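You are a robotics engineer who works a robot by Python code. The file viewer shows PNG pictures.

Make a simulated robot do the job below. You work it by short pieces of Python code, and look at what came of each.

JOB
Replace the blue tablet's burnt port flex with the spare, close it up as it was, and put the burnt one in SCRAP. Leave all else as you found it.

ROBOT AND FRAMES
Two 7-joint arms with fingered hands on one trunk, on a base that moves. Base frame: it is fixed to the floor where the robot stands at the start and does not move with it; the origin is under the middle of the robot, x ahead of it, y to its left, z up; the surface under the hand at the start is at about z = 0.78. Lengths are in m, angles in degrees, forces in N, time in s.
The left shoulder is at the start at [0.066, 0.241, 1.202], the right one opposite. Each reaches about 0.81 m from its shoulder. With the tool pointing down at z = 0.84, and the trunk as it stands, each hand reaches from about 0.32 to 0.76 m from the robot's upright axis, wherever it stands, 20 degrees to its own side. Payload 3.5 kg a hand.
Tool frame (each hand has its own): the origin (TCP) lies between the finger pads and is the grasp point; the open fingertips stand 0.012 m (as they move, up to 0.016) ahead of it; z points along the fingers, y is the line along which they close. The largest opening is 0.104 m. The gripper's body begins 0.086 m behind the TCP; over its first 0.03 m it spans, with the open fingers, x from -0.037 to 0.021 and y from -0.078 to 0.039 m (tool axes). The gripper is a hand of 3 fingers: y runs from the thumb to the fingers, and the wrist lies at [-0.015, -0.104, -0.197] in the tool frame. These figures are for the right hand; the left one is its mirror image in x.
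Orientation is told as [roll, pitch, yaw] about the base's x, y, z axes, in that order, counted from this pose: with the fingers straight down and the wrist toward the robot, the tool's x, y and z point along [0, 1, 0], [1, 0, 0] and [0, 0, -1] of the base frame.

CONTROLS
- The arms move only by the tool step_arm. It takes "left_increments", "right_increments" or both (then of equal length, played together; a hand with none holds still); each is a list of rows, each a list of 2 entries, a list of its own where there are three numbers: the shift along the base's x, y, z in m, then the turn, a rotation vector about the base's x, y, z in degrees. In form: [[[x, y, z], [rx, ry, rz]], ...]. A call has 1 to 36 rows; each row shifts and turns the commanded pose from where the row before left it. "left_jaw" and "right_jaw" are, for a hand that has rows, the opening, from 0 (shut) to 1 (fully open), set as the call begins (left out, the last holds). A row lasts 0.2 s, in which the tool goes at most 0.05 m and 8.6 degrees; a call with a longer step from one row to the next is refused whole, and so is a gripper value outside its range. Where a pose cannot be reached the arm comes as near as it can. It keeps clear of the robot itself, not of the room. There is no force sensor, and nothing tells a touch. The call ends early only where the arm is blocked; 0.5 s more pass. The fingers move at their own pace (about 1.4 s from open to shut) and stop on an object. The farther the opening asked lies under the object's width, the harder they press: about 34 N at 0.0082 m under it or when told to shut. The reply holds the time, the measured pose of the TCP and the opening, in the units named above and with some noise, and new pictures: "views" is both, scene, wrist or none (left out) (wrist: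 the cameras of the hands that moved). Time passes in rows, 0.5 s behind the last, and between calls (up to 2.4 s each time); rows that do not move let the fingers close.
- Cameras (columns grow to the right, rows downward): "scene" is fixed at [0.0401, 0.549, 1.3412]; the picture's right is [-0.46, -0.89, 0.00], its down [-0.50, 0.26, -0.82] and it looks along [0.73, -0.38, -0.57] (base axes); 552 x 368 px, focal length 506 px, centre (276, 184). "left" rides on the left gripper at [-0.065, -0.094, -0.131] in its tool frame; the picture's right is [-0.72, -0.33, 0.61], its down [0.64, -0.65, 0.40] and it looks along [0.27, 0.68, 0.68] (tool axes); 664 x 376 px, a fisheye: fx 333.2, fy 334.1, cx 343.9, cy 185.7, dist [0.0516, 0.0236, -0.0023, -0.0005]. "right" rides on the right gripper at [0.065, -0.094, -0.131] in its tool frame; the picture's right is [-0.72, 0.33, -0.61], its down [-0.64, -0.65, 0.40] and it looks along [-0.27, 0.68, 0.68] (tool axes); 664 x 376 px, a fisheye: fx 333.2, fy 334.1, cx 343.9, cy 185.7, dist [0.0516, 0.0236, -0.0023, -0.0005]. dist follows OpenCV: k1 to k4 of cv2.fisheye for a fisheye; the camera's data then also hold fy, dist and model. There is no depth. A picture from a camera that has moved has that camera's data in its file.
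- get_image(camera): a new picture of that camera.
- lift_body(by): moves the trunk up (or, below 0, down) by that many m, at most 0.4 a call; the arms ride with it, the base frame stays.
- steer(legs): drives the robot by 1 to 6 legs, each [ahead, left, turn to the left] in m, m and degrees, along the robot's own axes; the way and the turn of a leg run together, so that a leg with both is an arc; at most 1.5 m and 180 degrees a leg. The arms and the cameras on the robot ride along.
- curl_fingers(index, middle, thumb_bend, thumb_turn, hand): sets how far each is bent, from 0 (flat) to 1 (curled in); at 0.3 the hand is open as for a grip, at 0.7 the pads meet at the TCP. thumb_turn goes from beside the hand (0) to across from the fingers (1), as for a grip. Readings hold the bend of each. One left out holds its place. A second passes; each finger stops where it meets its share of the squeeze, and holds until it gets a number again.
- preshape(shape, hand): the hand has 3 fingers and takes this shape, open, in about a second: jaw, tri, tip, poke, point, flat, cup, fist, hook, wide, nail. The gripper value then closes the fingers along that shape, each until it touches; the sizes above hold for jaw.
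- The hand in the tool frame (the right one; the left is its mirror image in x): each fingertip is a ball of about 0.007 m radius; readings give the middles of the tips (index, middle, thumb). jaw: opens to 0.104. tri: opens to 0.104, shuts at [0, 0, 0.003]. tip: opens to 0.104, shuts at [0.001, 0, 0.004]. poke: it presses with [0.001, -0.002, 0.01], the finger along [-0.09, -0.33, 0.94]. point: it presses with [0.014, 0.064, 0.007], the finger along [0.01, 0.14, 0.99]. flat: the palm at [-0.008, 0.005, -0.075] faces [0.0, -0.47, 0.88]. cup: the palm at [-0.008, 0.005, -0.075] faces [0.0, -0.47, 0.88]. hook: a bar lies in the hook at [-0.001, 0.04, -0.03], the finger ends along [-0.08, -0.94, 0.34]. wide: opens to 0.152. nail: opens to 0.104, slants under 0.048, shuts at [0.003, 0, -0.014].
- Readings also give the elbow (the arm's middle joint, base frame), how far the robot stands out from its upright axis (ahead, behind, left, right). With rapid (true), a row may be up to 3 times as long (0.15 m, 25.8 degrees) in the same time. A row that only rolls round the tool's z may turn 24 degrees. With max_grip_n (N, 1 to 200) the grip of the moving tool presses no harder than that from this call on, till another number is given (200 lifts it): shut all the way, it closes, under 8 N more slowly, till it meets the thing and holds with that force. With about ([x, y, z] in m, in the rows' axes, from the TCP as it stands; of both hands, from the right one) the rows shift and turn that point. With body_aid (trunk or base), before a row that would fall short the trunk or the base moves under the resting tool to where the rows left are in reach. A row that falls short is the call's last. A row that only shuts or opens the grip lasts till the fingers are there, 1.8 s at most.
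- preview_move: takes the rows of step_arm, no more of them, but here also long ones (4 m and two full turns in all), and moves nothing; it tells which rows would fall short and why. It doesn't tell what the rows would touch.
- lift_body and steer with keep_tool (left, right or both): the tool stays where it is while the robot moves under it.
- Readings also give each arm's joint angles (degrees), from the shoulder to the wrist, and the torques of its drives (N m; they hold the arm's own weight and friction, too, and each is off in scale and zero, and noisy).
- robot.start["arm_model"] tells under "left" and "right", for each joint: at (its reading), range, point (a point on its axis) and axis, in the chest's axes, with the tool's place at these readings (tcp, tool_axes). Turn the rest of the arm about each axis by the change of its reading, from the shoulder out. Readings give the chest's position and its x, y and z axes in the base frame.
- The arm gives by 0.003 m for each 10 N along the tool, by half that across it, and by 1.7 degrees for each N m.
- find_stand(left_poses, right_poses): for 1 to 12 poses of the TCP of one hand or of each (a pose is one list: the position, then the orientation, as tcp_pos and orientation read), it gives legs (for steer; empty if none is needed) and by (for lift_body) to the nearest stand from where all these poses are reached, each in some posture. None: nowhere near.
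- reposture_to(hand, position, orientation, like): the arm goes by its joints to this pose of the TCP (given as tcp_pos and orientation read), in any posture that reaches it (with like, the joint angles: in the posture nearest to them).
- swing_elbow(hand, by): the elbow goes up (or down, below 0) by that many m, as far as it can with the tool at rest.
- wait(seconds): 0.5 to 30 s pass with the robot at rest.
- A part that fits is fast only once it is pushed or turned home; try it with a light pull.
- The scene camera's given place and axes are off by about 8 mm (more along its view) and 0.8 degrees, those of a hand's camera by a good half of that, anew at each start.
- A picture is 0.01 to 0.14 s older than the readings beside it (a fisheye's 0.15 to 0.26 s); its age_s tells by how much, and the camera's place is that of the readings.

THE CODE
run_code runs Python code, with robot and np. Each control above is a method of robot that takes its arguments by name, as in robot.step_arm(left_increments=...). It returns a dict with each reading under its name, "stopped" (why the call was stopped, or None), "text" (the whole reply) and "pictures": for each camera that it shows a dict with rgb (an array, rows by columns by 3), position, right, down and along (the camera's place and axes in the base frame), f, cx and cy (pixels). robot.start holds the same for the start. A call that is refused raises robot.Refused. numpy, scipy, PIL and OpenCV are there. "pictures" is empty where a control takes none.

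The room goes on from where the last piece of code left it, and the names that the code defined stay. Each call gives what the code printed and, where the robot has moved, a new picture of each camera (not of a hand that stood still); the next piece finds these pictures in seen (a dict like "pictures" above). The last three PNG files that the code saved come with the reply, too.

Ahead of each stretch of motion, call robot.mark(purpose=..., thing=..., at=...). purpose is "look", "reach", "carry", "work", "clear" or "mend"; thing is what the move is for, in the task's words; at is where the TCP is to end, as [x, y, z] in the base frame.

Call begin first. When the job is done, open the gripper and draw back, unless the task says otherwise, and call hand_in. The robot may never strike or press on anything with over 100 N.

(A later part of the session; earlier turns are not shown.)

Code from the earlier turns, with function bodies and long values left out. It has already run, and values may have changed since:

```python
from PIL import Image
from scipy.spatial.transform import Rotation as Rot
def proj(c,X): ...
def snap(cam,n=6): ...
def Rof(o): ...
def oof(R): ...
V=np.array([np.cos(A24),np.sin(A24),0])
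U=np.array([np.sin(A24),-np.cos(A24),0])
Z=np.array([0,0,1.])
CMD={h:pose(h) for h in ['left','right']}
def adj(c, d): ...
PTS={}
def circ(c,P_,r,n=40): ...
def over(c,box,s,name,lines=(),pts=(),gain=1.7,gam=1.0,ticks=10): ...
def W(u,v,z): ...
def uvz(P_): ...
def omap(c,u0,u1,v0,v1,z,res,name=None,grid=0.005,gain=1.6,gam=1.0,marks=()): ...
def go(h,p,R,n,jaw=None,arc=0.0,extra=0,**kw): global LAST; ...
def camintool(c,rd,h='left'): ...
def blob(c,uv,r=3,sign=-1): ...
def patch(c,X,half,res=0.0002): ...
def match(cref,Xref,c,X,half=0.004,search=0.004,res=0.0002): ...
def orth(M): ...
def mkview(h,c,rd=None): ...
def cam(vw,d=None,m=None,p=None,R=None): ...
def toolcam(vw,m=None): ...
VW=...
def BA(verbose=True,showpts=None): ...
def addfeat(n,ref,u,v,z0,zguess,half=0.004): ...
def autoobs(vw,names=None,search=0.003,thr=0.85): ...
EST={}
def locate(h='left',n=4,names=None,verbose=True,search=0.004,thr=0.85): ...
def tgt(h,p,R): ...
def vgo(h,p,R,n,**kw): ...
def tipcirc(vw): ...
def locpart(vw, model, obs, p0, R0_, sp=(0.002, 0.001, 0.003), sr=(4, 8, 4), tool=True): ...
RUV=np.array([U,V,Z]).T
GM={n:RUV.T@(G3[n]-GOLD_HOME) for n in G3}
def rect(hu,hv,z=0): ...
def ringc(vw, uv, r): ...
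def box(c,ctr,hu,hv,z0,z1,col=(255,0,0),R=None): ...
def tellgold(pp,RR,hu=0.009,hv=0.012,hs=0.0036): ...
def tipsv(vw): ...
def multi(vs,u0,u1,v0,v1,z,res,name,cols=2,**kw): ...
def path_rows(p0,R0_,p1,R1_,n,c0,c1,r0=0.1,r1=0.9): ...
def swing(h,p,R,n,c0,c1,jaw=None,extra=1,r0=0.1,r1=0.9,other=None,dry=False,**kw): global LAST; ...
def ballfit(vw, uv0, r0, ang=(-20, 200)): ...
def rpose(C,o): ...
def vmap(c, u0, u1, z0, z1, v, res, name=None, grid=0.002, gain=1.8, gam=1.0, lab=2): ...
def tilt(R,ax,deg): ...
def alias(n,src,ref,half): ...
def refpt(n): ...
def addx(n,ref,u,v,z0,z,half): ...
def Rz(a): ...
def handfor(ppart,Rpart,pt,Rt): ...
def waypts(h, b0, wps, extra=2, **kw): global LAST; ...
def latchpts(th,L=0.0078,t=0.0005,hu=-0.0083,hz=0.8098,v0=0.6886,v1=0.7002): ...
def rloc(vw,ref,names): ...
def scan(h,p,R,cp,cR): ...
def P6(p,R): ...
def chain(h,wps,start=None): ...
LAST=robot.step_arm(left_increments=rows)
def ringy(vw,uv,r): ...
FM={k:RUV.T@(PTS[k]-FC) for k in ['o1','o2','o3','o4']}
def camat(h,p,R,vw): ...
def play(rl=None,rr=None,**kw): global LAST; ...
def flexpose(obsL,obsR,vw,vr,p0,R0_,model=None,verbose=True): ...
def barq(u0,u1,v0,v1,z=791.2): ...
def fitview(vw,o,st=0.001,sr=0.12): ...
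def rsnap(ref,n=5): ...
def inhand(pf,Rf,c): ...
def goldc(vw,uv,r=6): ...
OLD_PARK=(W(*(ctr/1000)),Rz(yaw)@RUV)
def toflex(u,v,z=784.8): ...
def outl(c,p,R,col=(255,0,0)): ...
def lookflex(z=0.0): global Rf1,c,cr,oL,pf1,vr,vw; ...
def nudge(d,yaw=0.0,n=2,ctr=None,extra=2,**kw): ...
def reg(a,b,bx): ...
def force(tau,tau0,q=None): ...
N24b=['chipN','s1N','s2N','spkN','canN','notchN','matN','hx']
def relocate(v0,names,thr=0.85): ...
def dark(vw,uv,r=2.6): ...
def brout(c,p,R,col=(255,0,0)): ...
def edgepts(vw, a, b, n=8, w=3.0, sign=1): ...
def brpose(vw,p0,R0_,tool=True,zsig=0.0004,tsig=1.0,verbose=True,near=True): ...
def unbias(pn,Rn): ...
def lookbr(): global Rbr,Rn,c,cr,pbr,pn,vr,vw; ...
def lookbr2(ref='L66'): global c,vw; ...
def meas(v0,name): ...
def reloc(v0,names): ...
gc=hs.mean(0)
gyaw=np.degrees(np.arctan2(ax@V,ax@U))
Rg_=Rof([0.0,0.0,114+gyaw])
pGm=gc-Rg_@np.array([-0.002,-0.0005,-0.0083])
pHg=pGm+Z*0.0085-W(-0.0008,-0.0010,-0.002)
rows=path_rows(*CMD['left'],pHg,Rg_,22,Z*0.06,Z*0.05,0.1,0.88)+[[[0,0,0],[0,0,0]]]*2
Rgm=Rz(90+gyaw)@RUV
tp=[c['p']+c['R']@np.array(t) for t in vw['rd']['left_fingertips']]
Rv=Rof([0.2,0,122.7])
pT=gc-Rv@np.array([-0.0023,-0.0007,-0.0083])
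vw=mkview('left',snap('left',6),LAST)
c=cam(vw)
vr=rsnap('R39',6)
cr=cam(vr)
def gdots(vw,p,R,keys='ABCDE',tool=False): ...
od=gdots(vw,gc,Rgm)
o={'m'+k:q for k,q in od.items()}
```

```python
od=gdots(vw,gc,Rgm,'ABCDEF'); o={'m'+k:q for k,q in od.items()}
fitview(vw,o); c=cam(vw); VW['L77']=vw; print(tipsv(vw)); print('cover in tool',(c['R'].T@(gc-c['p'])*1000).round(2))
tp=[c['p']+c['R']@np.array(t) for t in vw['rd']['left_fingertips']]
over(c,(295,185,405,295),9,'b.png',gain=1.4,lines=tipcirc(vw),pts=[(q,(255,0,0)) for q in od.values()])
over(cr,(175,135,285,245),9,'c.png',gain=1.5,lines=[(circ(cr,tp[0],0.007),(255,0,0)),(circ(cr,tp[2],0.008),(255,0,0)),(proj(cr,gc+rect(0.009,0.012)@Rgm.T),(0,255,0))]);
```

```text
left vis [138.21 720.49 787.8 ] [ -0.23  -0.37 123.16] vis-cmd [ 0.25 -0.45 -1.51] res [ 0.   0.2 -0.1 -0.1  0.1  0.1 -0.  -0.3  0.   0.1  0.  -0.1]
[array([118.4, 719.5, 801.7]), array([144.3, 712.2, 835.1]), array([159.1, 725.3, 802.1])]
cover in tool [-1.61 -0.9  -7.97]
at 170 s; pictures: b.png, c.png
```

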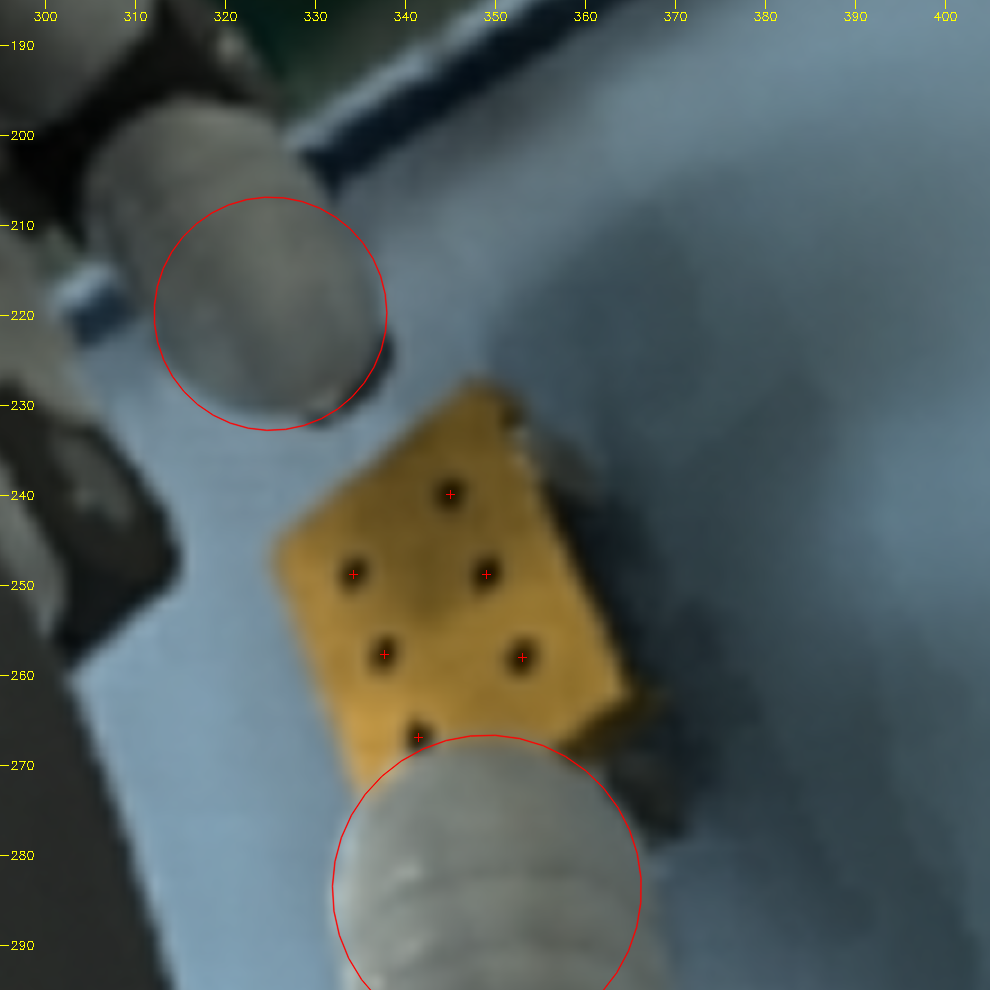

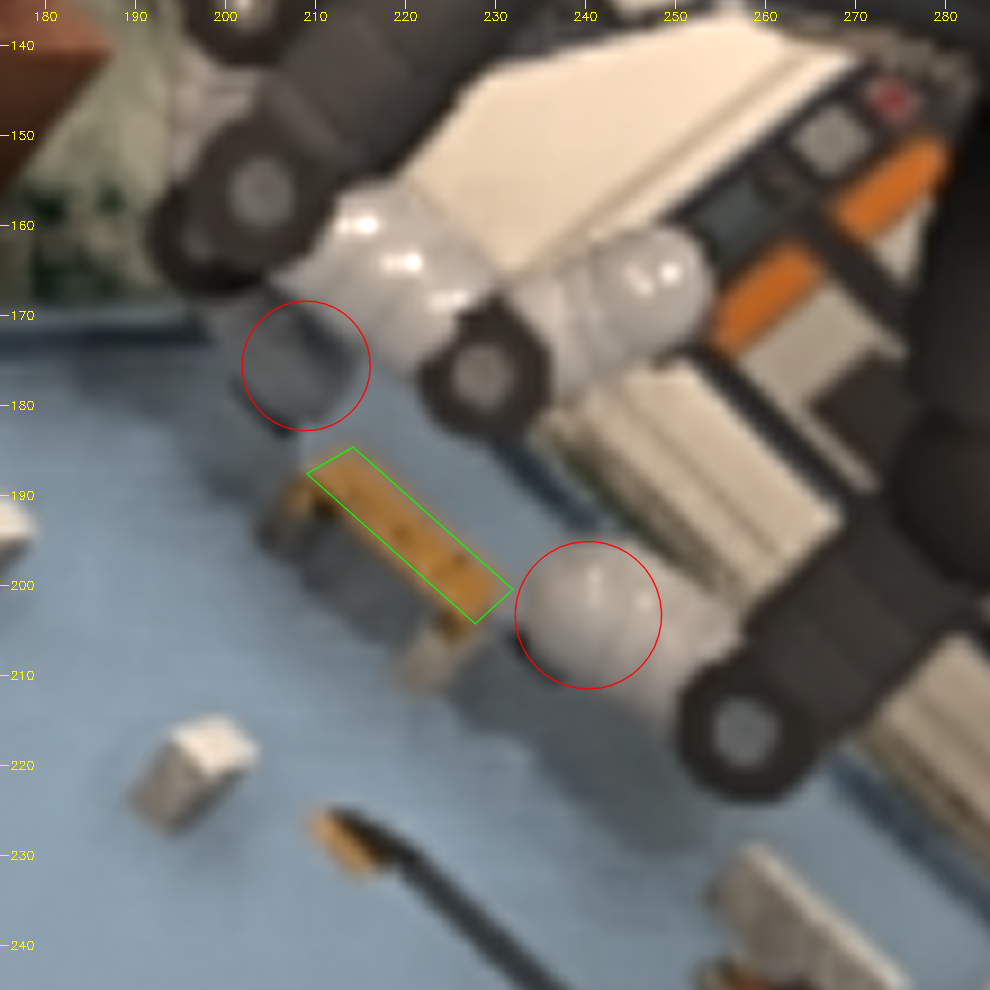

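```python
p,R=CMD['left']
r=go('left',p+W(0.0002,-0.0005,-0.0007),R,1)
r=go('left',*CMD['left'],1,jaw=0.0,max_grip_n=8)
vw=mkview('left',snap('left',6),LAST); c=cam(vw); vr=rsnap('R39',6); cr=cam(vr)
over(c,(295,185,405,295),9,'b.png',gain=1.4,lines=tipcirc(vw),pts=[(q,(255,0,0)) for q in od.values()])
over(cr,(175,135,285,245),9,'c.png',gain=1.5,lines=[(proj(cr,gc+rect(0.009,0.012)@Rgm.T),(0,255,0))]);
```

```text
t 170.1 stop None left uvz [138.2 721.2 787.2] cmd [138.2 720.4 788.6] [-0.2, -0.3, 123.2] w 0.0265
   tips [[-2.2, 19.8, -13.8], [-1.5, -21.3, -14.4]] bend [0.71, 0.93, 0.5, 1.0] tau [9.39, -1.09, 3.53, 1.33, -0.2, -0.68, 0.05]
t 171.5 stop None left uvz [138.3 721.2 787.3] cmd [138.2 720.4 788.6] [-0.2, -0.3, 123.2] w 0.0178
   tips [[-2.6, 16.3, -13.2], [-3.4, -18.0, -15.9]] bend [0.72, 0.97, 0.5, 1.0] tau [9.57, -0.45, 3.48, 1.4, -0.1, -0.71, 0.05]
at 171 s; pictures: scene, left, b.png, c.png
```

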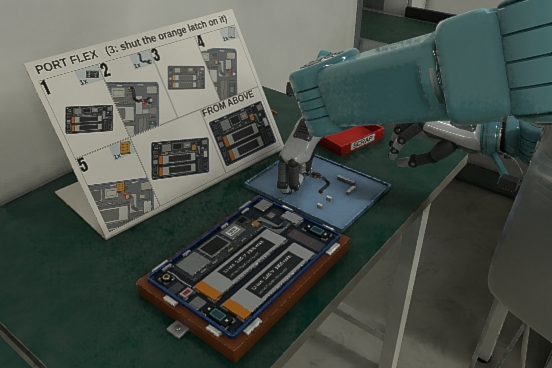

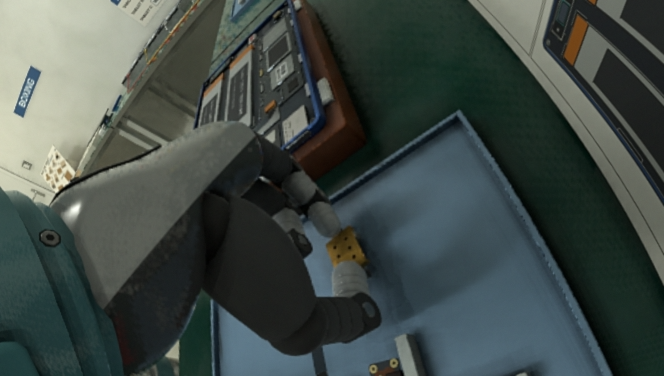

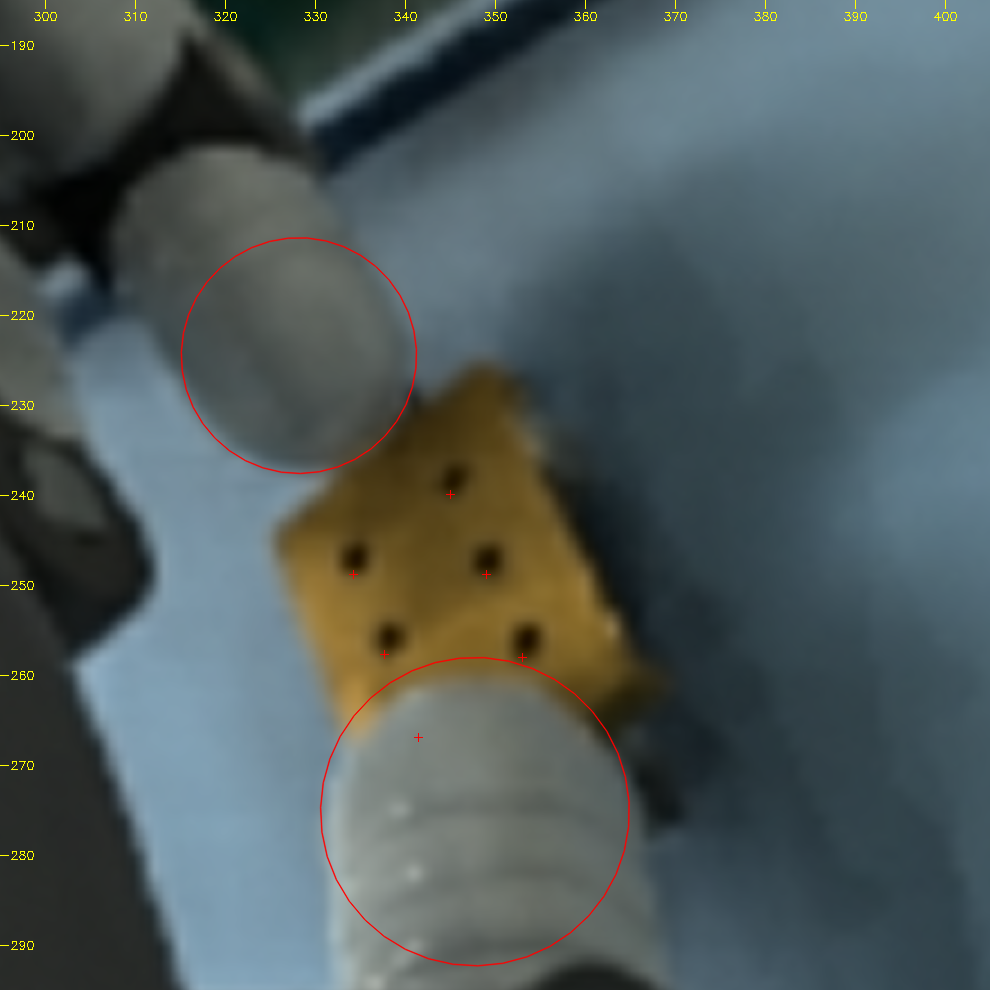

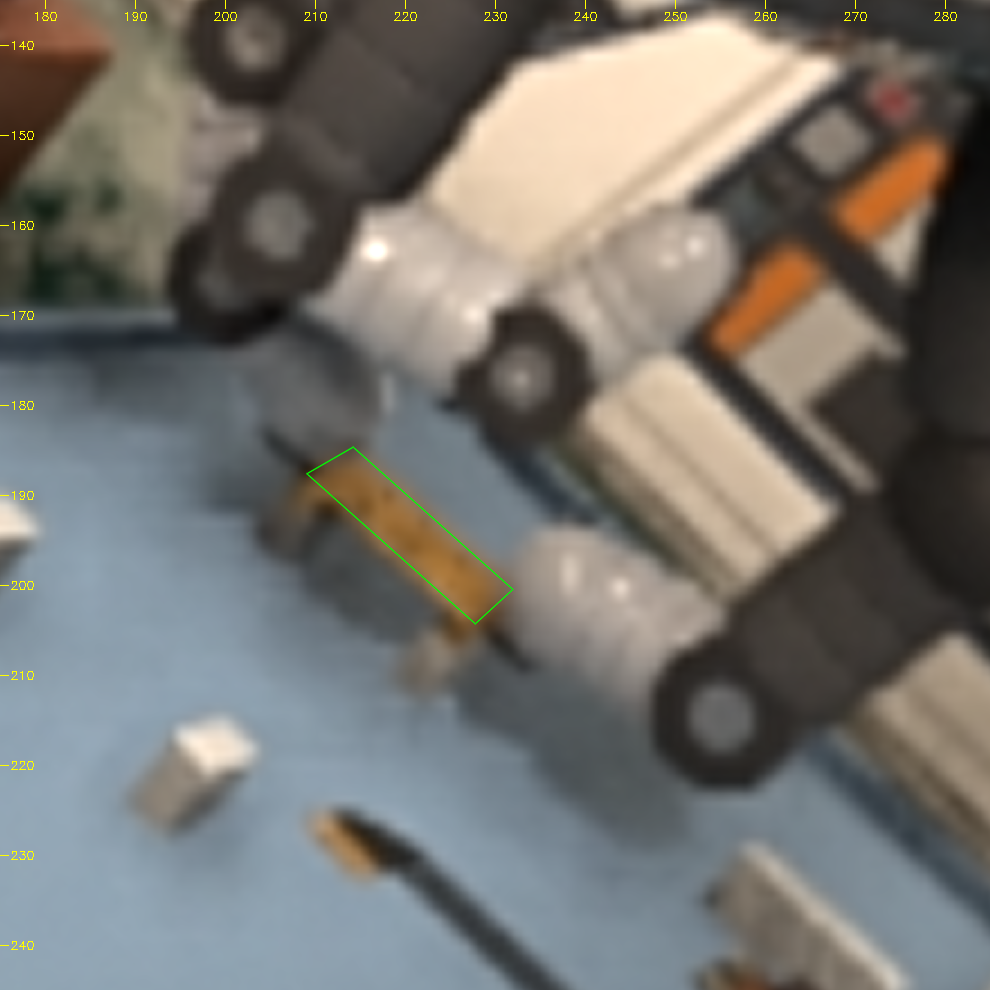

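```python
import inspect
print(CMD['left'][0], uvz(CMD['left'][0]), oof(CMD['left'][1]))
print([k for k in LAST.keys()])
print(GM)
print(gc, Rgm)
print(list(VW.keys()))
print(list(PTS.keys()))
```

```text
[0.7143 0.1668 0.7886] [0.1382 0.7204 0.7886] [ -0.3135  -0.1595 122.9439]
['stopped', 'text', 'time', 'left_tcp_pos', 'left_orientation', 'left_gripper_width', 'left_shape', 'left_bend', 'left_fingertips', 'left_joint angles', 'left_joint torques', 'left_elbow', 'right_tcp_pos', 'right_orientation', 'right_gripper_width', 'right_shape', 'right_bend', 'right_fingertips', 'right_joint angles', 'right_joint torques', 'right_elbow', "left joints allow a turn about the tool's z of", 'trunk travel left (down, up)', 'robot x, y, heading', 'stands out', 'chest position', 'chest axes', 'pictures']
{'gA': array([0.0039, 0.006 , 0.    ]), 'gB': array([0.004 , 0.0001, 0.    ]), 'gC': array([ 0.0041, -0.0061,  0.    ]), 'gD': array([-0.004 ,  0.0061,  0.    ]), 'gE': array([-0.004 , -0.0001,  0.    ]), 'gF': array([-0.0039, -0.006 ,  0.    ]), 'cNR': array([ 0.009, -0.012,  0.   ]), 'cFR': array([0.009, 0.012, 0.   ]), 'cNL': array([-0.009, -0.012,  0.   ]), 'sNL': array([-0.009 , -0.012 , -0.0036]), 'sNR': array([ 0.009 , -0.012 , -0.0036])}
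[0.7163 0.1668 0.7958] [[ 0.8417 -0.5399  0.    ]
 [ 0.5399  0.8417  0.    ]
 [ 0.      0.      1.    ]]
['L0', 'L1', 'L2', 'L3', 'R0', 'R1', 'R2', 'L8', 'L4', 'L6', 'L7', 'R19', 'L19', 'L16', 'L17', 'L21', 'R21', 'L28', 'L24', 'L32', 'L33', 'L34', 'L35', 'L36', 'R36', 'L37', 'R37', 'L38', 'R39', 'L40', 'L41', 'L42', 'L43', 'R43', 'L44', 'R44', 'L45', 'L46', 'L47', 'L48', 'L49', 'L50', 'L51', 'L52', 'L53', 'L54', 'L55', 'L56', 'L57', 'L58', 'L59', 'L60', 'LG', 'L21n', 'L61', 'L62', 'L63', 'L64', 'L65', 'L66', 'L67', 'L68', 'L69', 'L70', 'L71', 'L72', 'L73', 'L74', 'L75', 'L76', 'L77']
['b1', 'b2', 'gA', 'gC', 'gD', 'gF', 'port', 'ra', 'rb', 'rc', 'rd', 's1', 's2', 'tongue', 'l1', 'l2', 'l3', 'l4', 't1', 't2', 't3', 't4', 't5', 't6', 'ye', 'gy', 'chip', 'w1', 'w2', 'pad1', 'pad2', 'spk', 's1b', 's2b', 'barL', 'barS', 'k1', 'k2', 'k3', 'k4', 'hA', 'hB', 'hC', 'hD', 'hE', 'hF', 'k1x', 'k2x', 'k3x', 'k4x', 'hx', 'barSx', 'notch', 'spkc', 'matc', 'tonguer', 'barSr', 'barLr', 'k3r', 'k4r', 'portr', 'o1', 'o2', 'o3', 'o4', 'chipN', 's1N', 's2N', 'spkN', 'canN', 'notchN', 'matN', 'boltN', 'goldY', 'barSY1', 'barSY2', 'barLY1', 'barLY2', 'matY', 'oldB', 'oldT', 'oldC', 'bh1', 'bh2', 'oldtg', 's2c', 's1c', 'clA1', 'clA2', 'clB1', 'rcG', 'rdG', 'spkG', 'matG', 'hxG', 'ntG', 'mA', 'mB', 'mC', 'mD', 'mE', 'mF', 'po1', 'po3']
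at 171 s; pictures: none, as the robot has not moved
```

```python
a=omap(cam(VW['L4']),-0.030,0.015,0.672,0.715,0.811,0.0001,None,gain=1.8)
b=omap(cam(VW['L58']),-0.030,0.015,0.672,0.715,0.809,0.0001,None,gain=2.2)
c_=omap(cam(VW['L28']),-0.030,0.015,0.672,0.715,0.809,0.0001,None,gain=2.2)
Image.fromarray(np.hstack([a,b,c_])).save('m1.png')
vw=mkview('left',snap('left',4),LAST)
Image.fromarray(np.clip(vw['rgb']*1.5,0,255).astype(np.uint8)).resize((1328,752),Image.BICUBIC).save('m2.png')
for k in ['L3','L4','L6','L7','L8','L58']:
    cc=cam(VW[k]); print(k,(uvz(cc['p'])*1000).round(1),oof(cc['R']).round(1))
```

```text
L3 [ -7.4 698.7 816.6] [ -0.1  -0.1 -66.1]
L4 [ -8.8 697.3 803.7] [  0.2   0.  -66.1]
L6 [ -8.6 697.  801.6] [  0.3   0.2 -66.1]
L7 [ -8.2 697.  818.4] [  0.3   0.2 -66.1]
L8 [138.4 723.9 801.7] [-0.3 -0.1 24.2]
L58 [ -7.  678.5 818.6] [-1.6  0.9 25.1]
at 171 s; pictures: m1.png, m2.png
```

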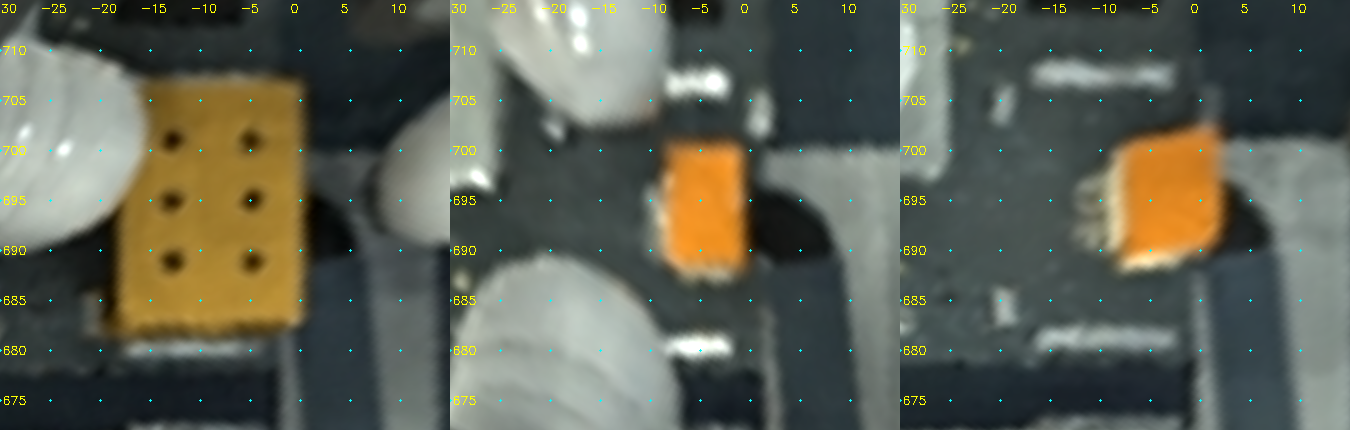

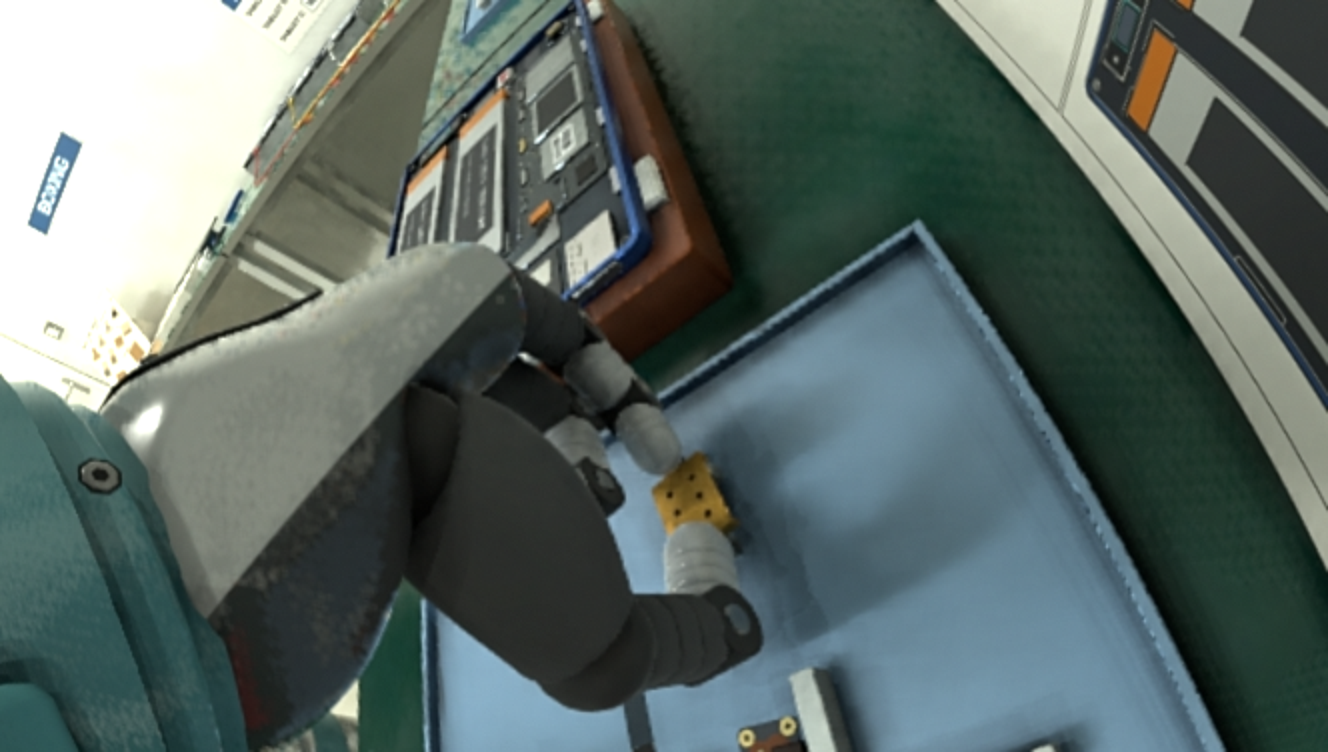

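```python
GOLD_HOME=W(-0.0085,0.6953,0.811)
robot.mark(purpose='carry',thing='gold connector cover',at=(GOLD_HOME-Z*0.0085).tolist())
p,R=CMD['left']
play([[[0,0,0.004],[0,0,0]],[[0,0,0.008],[0,0,0]],[[0,0,0],[0,0,0]]])
vw=mkview('left',snap('left',5),LAST); VW['L78']=vw
o={k:dark(vw,dark(vw,q)) for k,q in dict(gA=(345.5,238.3),gB=(349.3,247.3),gC=(353.5,256),gD=(334.5,247),gE=(338.3,256)).items()}
print({k:v.round(1) for k,v in o.items()})
over(toolcam(vw),(300,200,400,300),9,'a.png',pts=[(q,(255,0,0)) for q in o.values()])
```

```text
t 172.6 stop None left uvz [138.6 720.  800. ] cmd [138.2 720.4 800.6] [-0.2, -0.3, 123.2] w 0.0177
   tips [[-2.6, 16.3, -13.2], [-3.4, -18.0, -15.9]] bend [0.72, 1.0, 0.5, 1.0] tau [9.91, -0.92, 3.76, 1.4, -0.19, -0.66, -0.04]
{'gA': array([345.7, 238.3]), 'gB': array([349.3, 247.1]), 'gC': array([353.6, 255.9]), 'gD': array([334.4, 247.2]), 'gE': array([337.9, 255.8])}
at 173 s; pictures: scene, left, a.png
```

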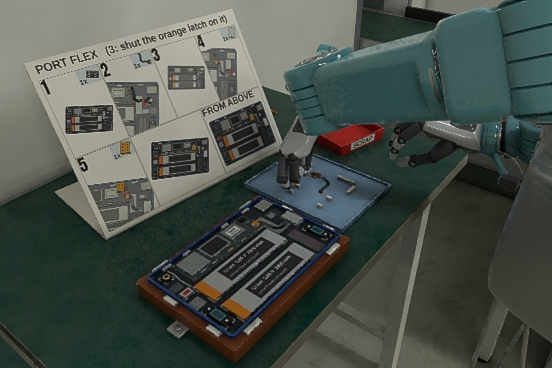

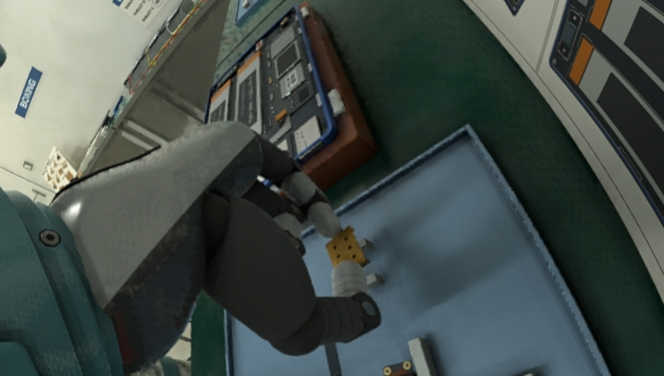

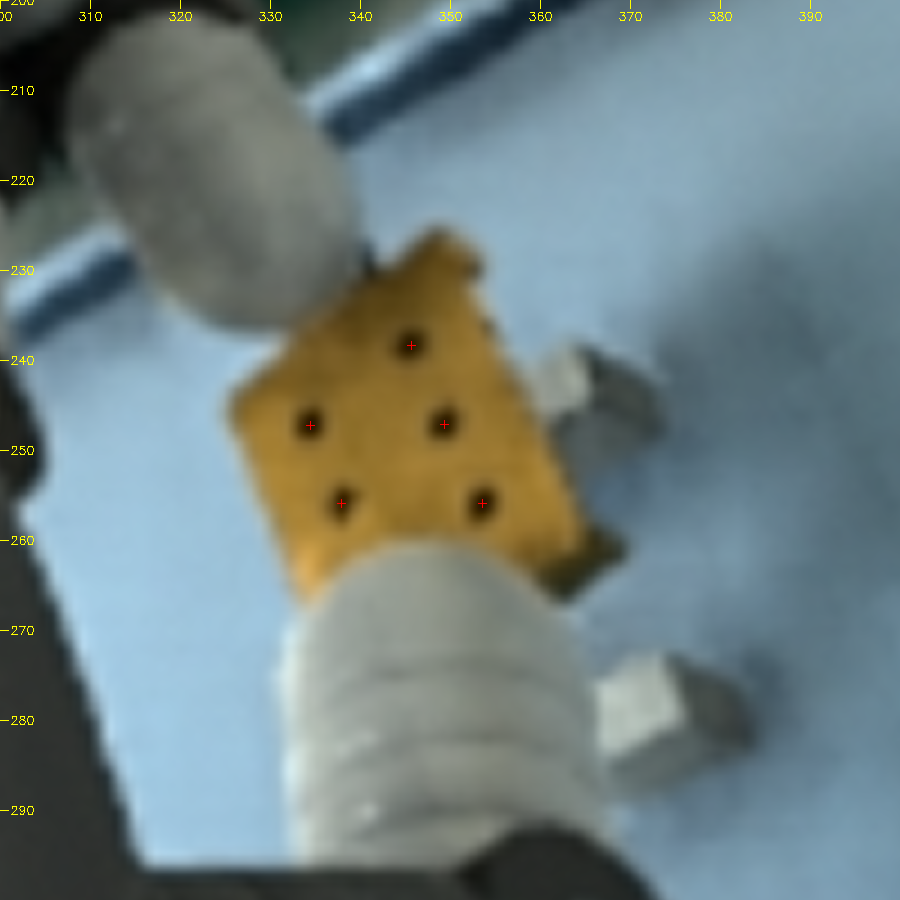

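```python
Rh=EST['left'][1]
Rt0=Rh.T@Rgm
print(Rt0.round(3))
gp,gR=locpart(vw,GM,o,np.array([-0.0022,-0.0004,-0.0085]),Rt0,sp=(0.001,0.001,0.001),sr=(3,5,3))
RG=np.c_[U,V,Z]
ph,Rhh=handfor(GOLD_HOME+Z*0.010+W(0.0004,-0.0005,0),RG,gp,Rt0)
print((uvz(ph)*1000).round(1),oof(Rhh))
pc=ph-W(0.0012,-0.0003,-0.0014)
swing('left',pc,Rhh,20,Z*0.06,Z*0.045,dry=True,r0=0.1,r1=0.9)
print(N24b)
```

```text
[[-1.    -0.008 -0.004]
 [-0.008  1.     0.006]
 [ 0.004  0.006 -1.   ]]
part p [-2.42 -0.43 -8.35] rot [ 1.5  1.9 -1.1] rms 0.15 sd [1.  1.2 0.5] [0.3 0.5 0.7]
[-10.5 695.3 812.6] [-0.2282 -0.3677 24.4814]
left_increments [[138, 720, 804], [137, 720, 809], [135, 720, 815], [131, 719, 821], [125, 718, 827], [117, 717, 833], [106, 715, 838], [93, 713, 843], [79, 711, 845], [63, 708, 847], [48, 705, 847], [34, 703, 845], [21, 701, 842], [10, 699, 839], [1, 698, 834], [-5, 697, 830], [-8, 696, 825], [-11, 696, 821], [-11, 696, 817], [-12, 696, 814], [-12, 696, 814]]
max 0.015532651345760847 7.189078893636625
every row is in reach
left fingertips at the last pose, as now bent (base frame): [[0.646, 0.297, 0.826], [0.623, 0.3, 0.872], [0.615, 0.283, 0.828]]
['chipN', 's1N', 's2N', 'spkN', 'canN', 'notchN', 'matN', 'hx']
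at 173 s; pictures: scene
```

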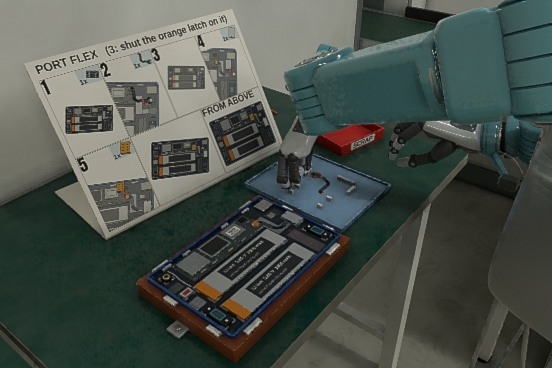

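```python
swing('left',pc,Rhh,18,Z*0.05,Z*0.04,extra=2,r0=0.08,r1=0.92)
NN=[n for n in N24b if n!='hx']
vw=locate('left',names=NN); VW['L79']=vw
print(vw['obs'].keys())
o={k:dark(vw,dark(vw,q)) for k,q in o.items()}
print({k:v.round(1) for k,v in o.items()})
gp2,gR2=locpart(vw,GM,o,gp,gR,sp=(0.0005,0.0005,0.0005),sr=(2,4,2))
cc=cam(vw); Pg=cc['p']+cc['R']@gp2; Rg=cc['R']@gR2
print('cover',(uvz(Pg)*1000).round(2),Rot.from_matrix(RG.T@Rg).as_rotvec(degrees=True).round(1))
over(cc,(290,190,420,320),8,'a.png',pts=[(q,(255,0,0)) for q in o.values()],gain=2.0)
TAU0=np.array(LAST['left_joint torques'])
```

```text
t 176.7 stop None left uvz [-10.5 696.  811.7] cmd [-11.7 695.6 814. ] [-0.2, -0.4, 24.6] w 0.0173
   tips [[-2.6, 16.3, -13.2], [-1.2, -17.9, -13.4]] bend [0.72, 1.0, 0.5, 1.0] tau [5.25, 2.88, 5.36, 1.82, -0.39, -0.18, 0.06]
left vis uvz [-11.05 695.58 811.45] [-0.21 -0.44 24.95] vis-cmd [ 0.63  0.01 -2.6 ] n 4 rms 0.19
dict_keys(['chipN', 's1N', 'spkN', 'canN'])
{'gA': array([346.1, 239. ]), 'gB': array([349.8, 248.1]), 'gC': array([353.8, 257.4]), 'gD': array([334.5, 247.3]), 'gE': array([338. , 256.6])}
part p [-2.28 -0.84 -8.23] rot [-1.1  1.2  1.9] rms 0.11 sd [0.9 1.2 0.5] [0.2 0.3 0.4]
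cover [ -8.79 694.71 819.68] [-0.3  3.1 -0.3]
at 177 s; pictures: scene, left, a.png
```

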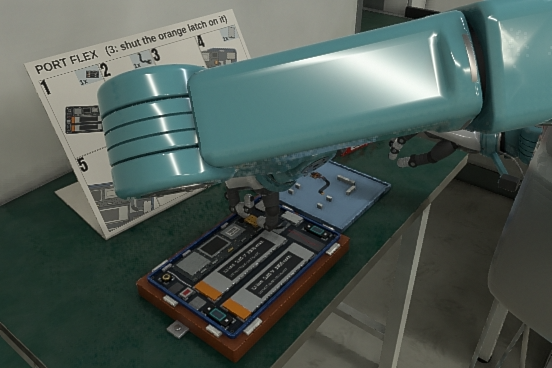

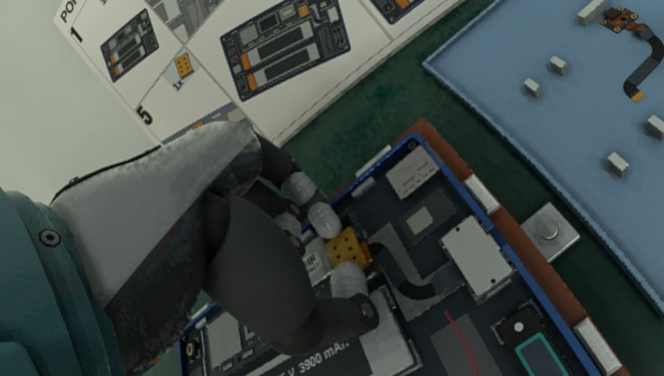

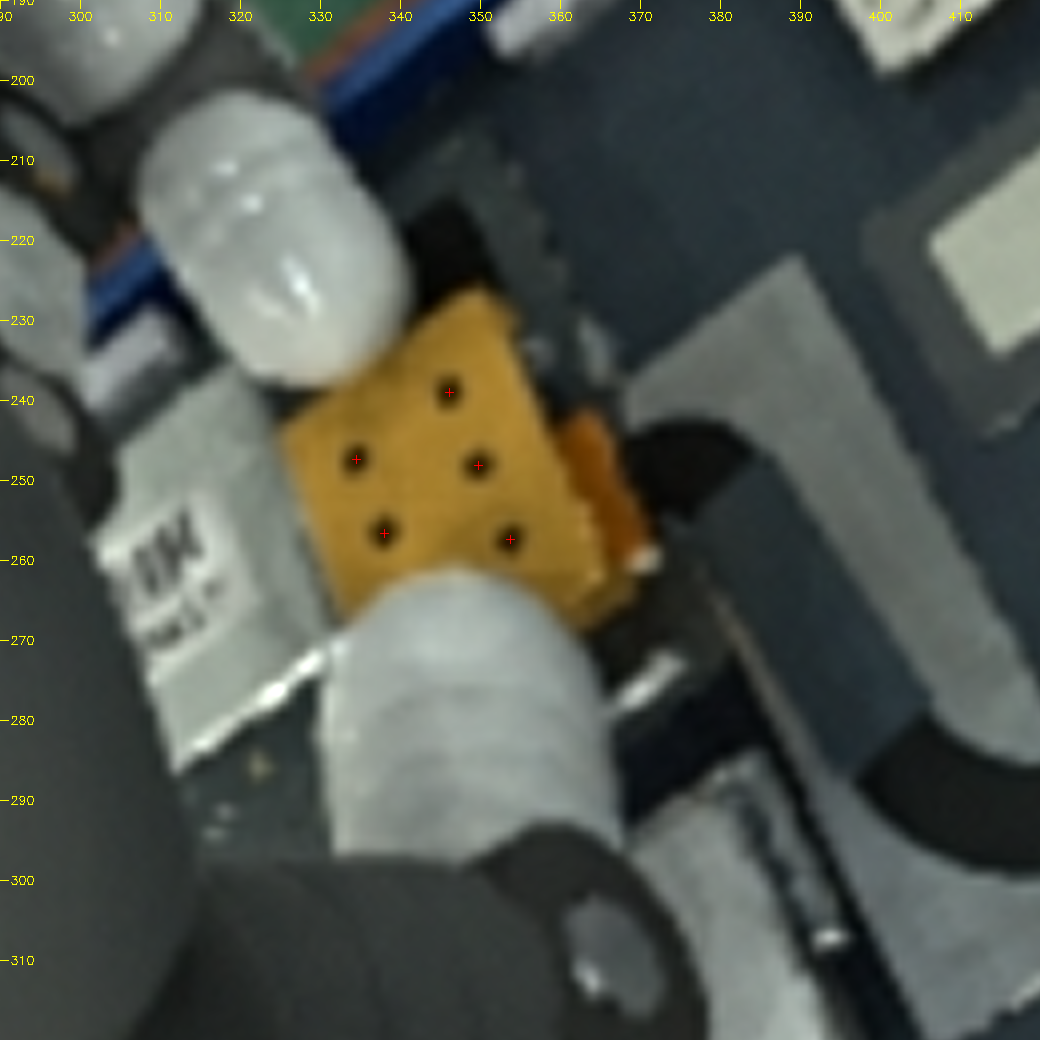

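```python
zz=0.8086
ims=[omap(cam(VW[k]),-0.028,0.012,0.672,0.714,zz,0.0001,None,gain=2.2) for k in ['L79','L58','L57']]
ims2=[omap(cam(VW[k]),-0.028,0.012,0.672,0.714,zz,0.0001,None,gain=2.2) for k in ['L28','L19','L21']]
Image.fromarray(np.vstack([np.hstack(ims),np.hstack(ims2)])).save('a.png')
vr=rsnap('R39',8); VW['R79']=vr; cr=cam(vr)
def gout(P,Rg):
    top=np.array([[-9,-12,0],[9,-12,0],[9,12,0],[-9,12,0],[-9,-12,0]])/1000
    sk=[np.array([[-9,s*12,0],[-9,s*12,-4.4],[9,s*12,-4.4],[9,s*12,0]])/1000 for s in(-1,1)]
    return [P+x@Rg.T for x in [top]+sk]
over(cr,(95,50,160,110),14,'b.png',lines=[(proj(cr,x),(255,0,0)) for x in gout(Pg,Rg)],gain=2.0)
over(cr,(95,50,160,110),14,'c.png',gain=2.0)
```

```text
at 177 s; pictures: a.png, b.png, c.png
```

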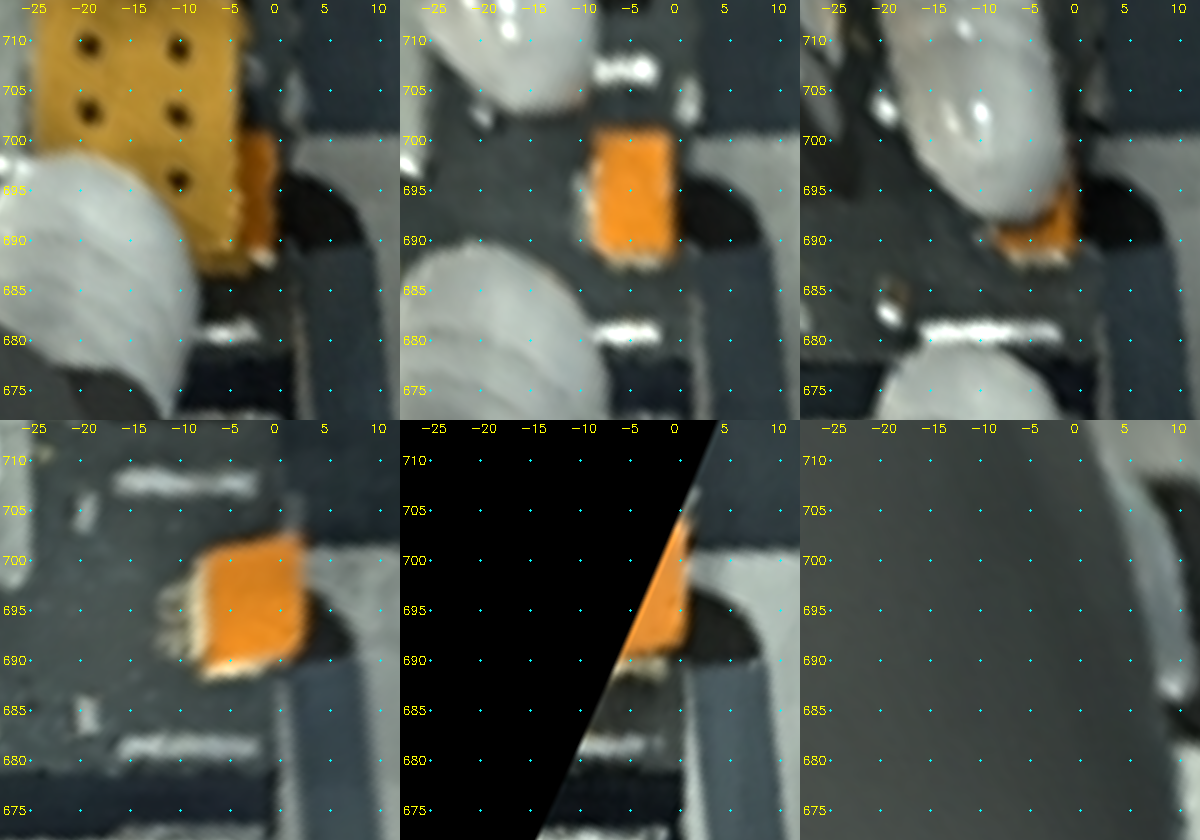

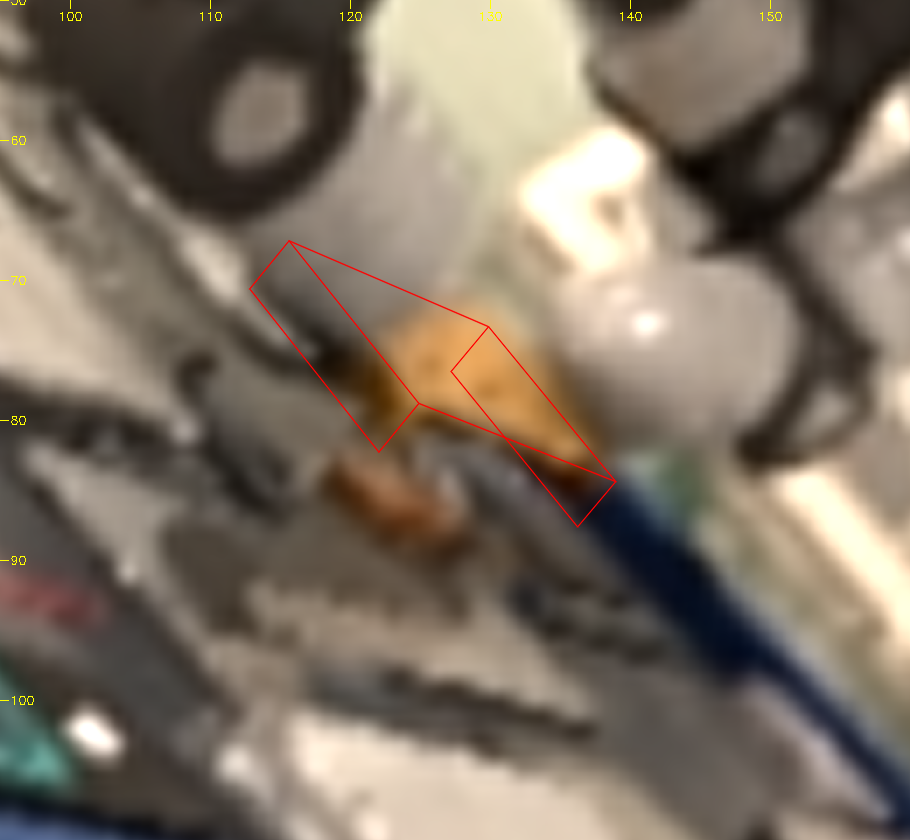

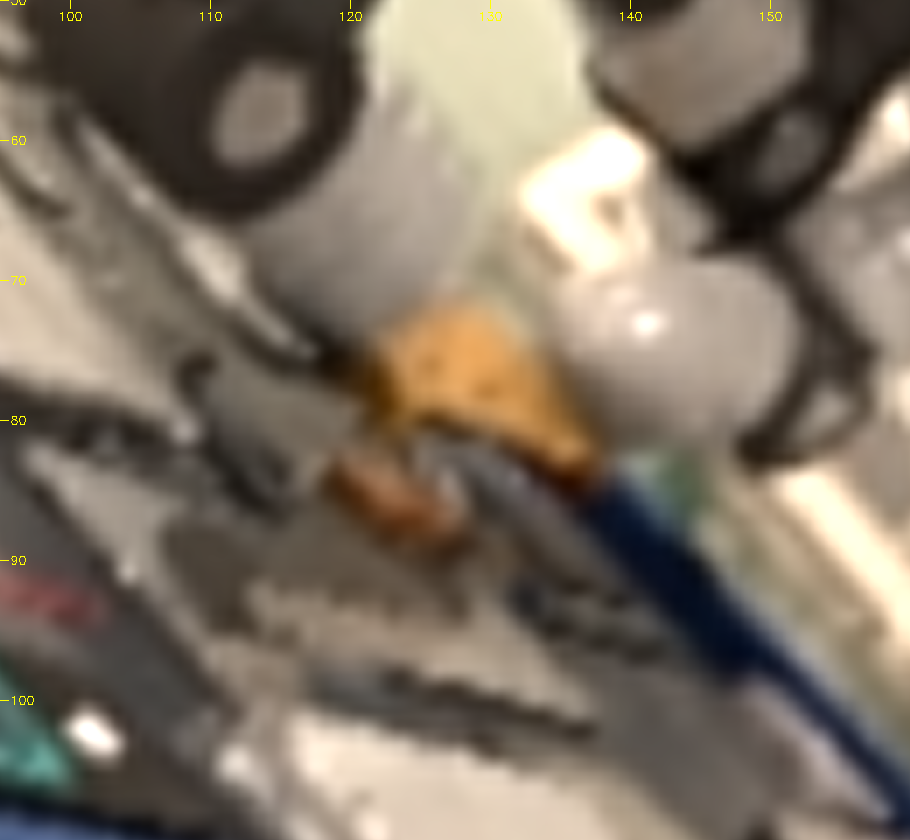

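```python
GH=W(-0.0089,0.6940,0.811)
def gmeas(name,names=None,rs=False):
    global vw,o,gp2,gR2,Pg,Rg,cc
    vw=locate('left',names=NN if names is None else names,n=5); VW[name]=vw
    o={k:dark(vw,dark(vw,q)) for k,q in o.items()}
    print({k:v.round(1).tolist() for k,v in o.items()})
    gp2,gR2=locpart(vw,GM,o,gp2,gR2,sp=(0.0005,0.0005,0.0005),sr=(2,3,2))
    cc=cam(vw); Pg=cc['p']+cc['R']@gp2; Rg=cc['R']@gR2
    print('cover',(uvz(Pg)*1000).round(2),Rot.from_matrix(RG.T@Rg).as_rotvec(degrees=True).round(1),'F',force(LAST['left_joint torques'],TAU0))
    a=over(cc,(305,205,395,295),7,None,pts=[(q,(255,0,0)) for q in o.values()],gain=2.0)
    b=omap(cc,-0.030,0.012,0.672,0.714,0.8086,0.042/630,None,gain=2.2)[:630,:630]
    Image.fromarray(np.hstack([a[:630,:630],np.pad(b,((0,630-b.shape[0]),(0,0),(0,0)))])).save('a.png')
    if rs:
        vr=rsnap('R39',6); cr=cam(vr)
        Image.fromarray(np.hstack([over(cr,(100,58,150,105),13,None,lines=[(proj(cr,x),(255,0,0)) for x in gout(Pg,Rg)],gain=2.0),over(cr,(100,58,150,105),13,None,gain=2.0)])).save('b.png')
def gmove(Ptar,dR=np.eye(3),n=2,extra=2,**kw):
    p,R=CMD['left']; c0=Pg+(EST['left'][2]-EST['left'][0])
    return go('left',c0+dR@(p-c0)+(Ptar-Pg),dR@R,n,extra=extra,**kw)
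dR=Rot.from_rotvec(RG@np.array([0.2,-1.5,0.3]),degrees=True).as_matrix()
gmove(GH+Z*0.003,dR,n=3)
gmeas('L80',rs=True)
```

```text
t 177.8 stop None left uvz [-11.9 694.1 807.1] cmd [-11.6 694.9 808.3] [-1.4, -0.7, 24.6] w 0.0173
   tips [[-2.6, 16.3, -13.2], [-1.2, -17.9, -13.4]] bend [0.72, 1.0, 0.5, 1.0] tau [5.12, 4.14, 5.23, 1.72, -0.36, -0.14, 0.02]
left vis uvz [-11.27 694.76 806.24] [-1.41 -0.73 25.05] vis-cmd [ 0.31 -0.11 -2.07] n 4 rms 0.15
{'gA': [346.2, 239.0], 'gB': [349.9, 248.2], 'gC': [353.8, 257.4], 'gD': [334.5, 247.3], 'gE': [338.0, 256.6]}
part p [-2.31 -0.88 -8.27] rot [-0.2  0.1  0.2] rms 0.12 sd [0.9 1.1 0.5] [0.2 0.3 0.4]
cover [ -9.15 693.81 814.56] [ 0.2  2.  -0.4] F [ 1.2  0.5 -1. ]
at 178 s; pictures: scene, left, a.png, b.png
```

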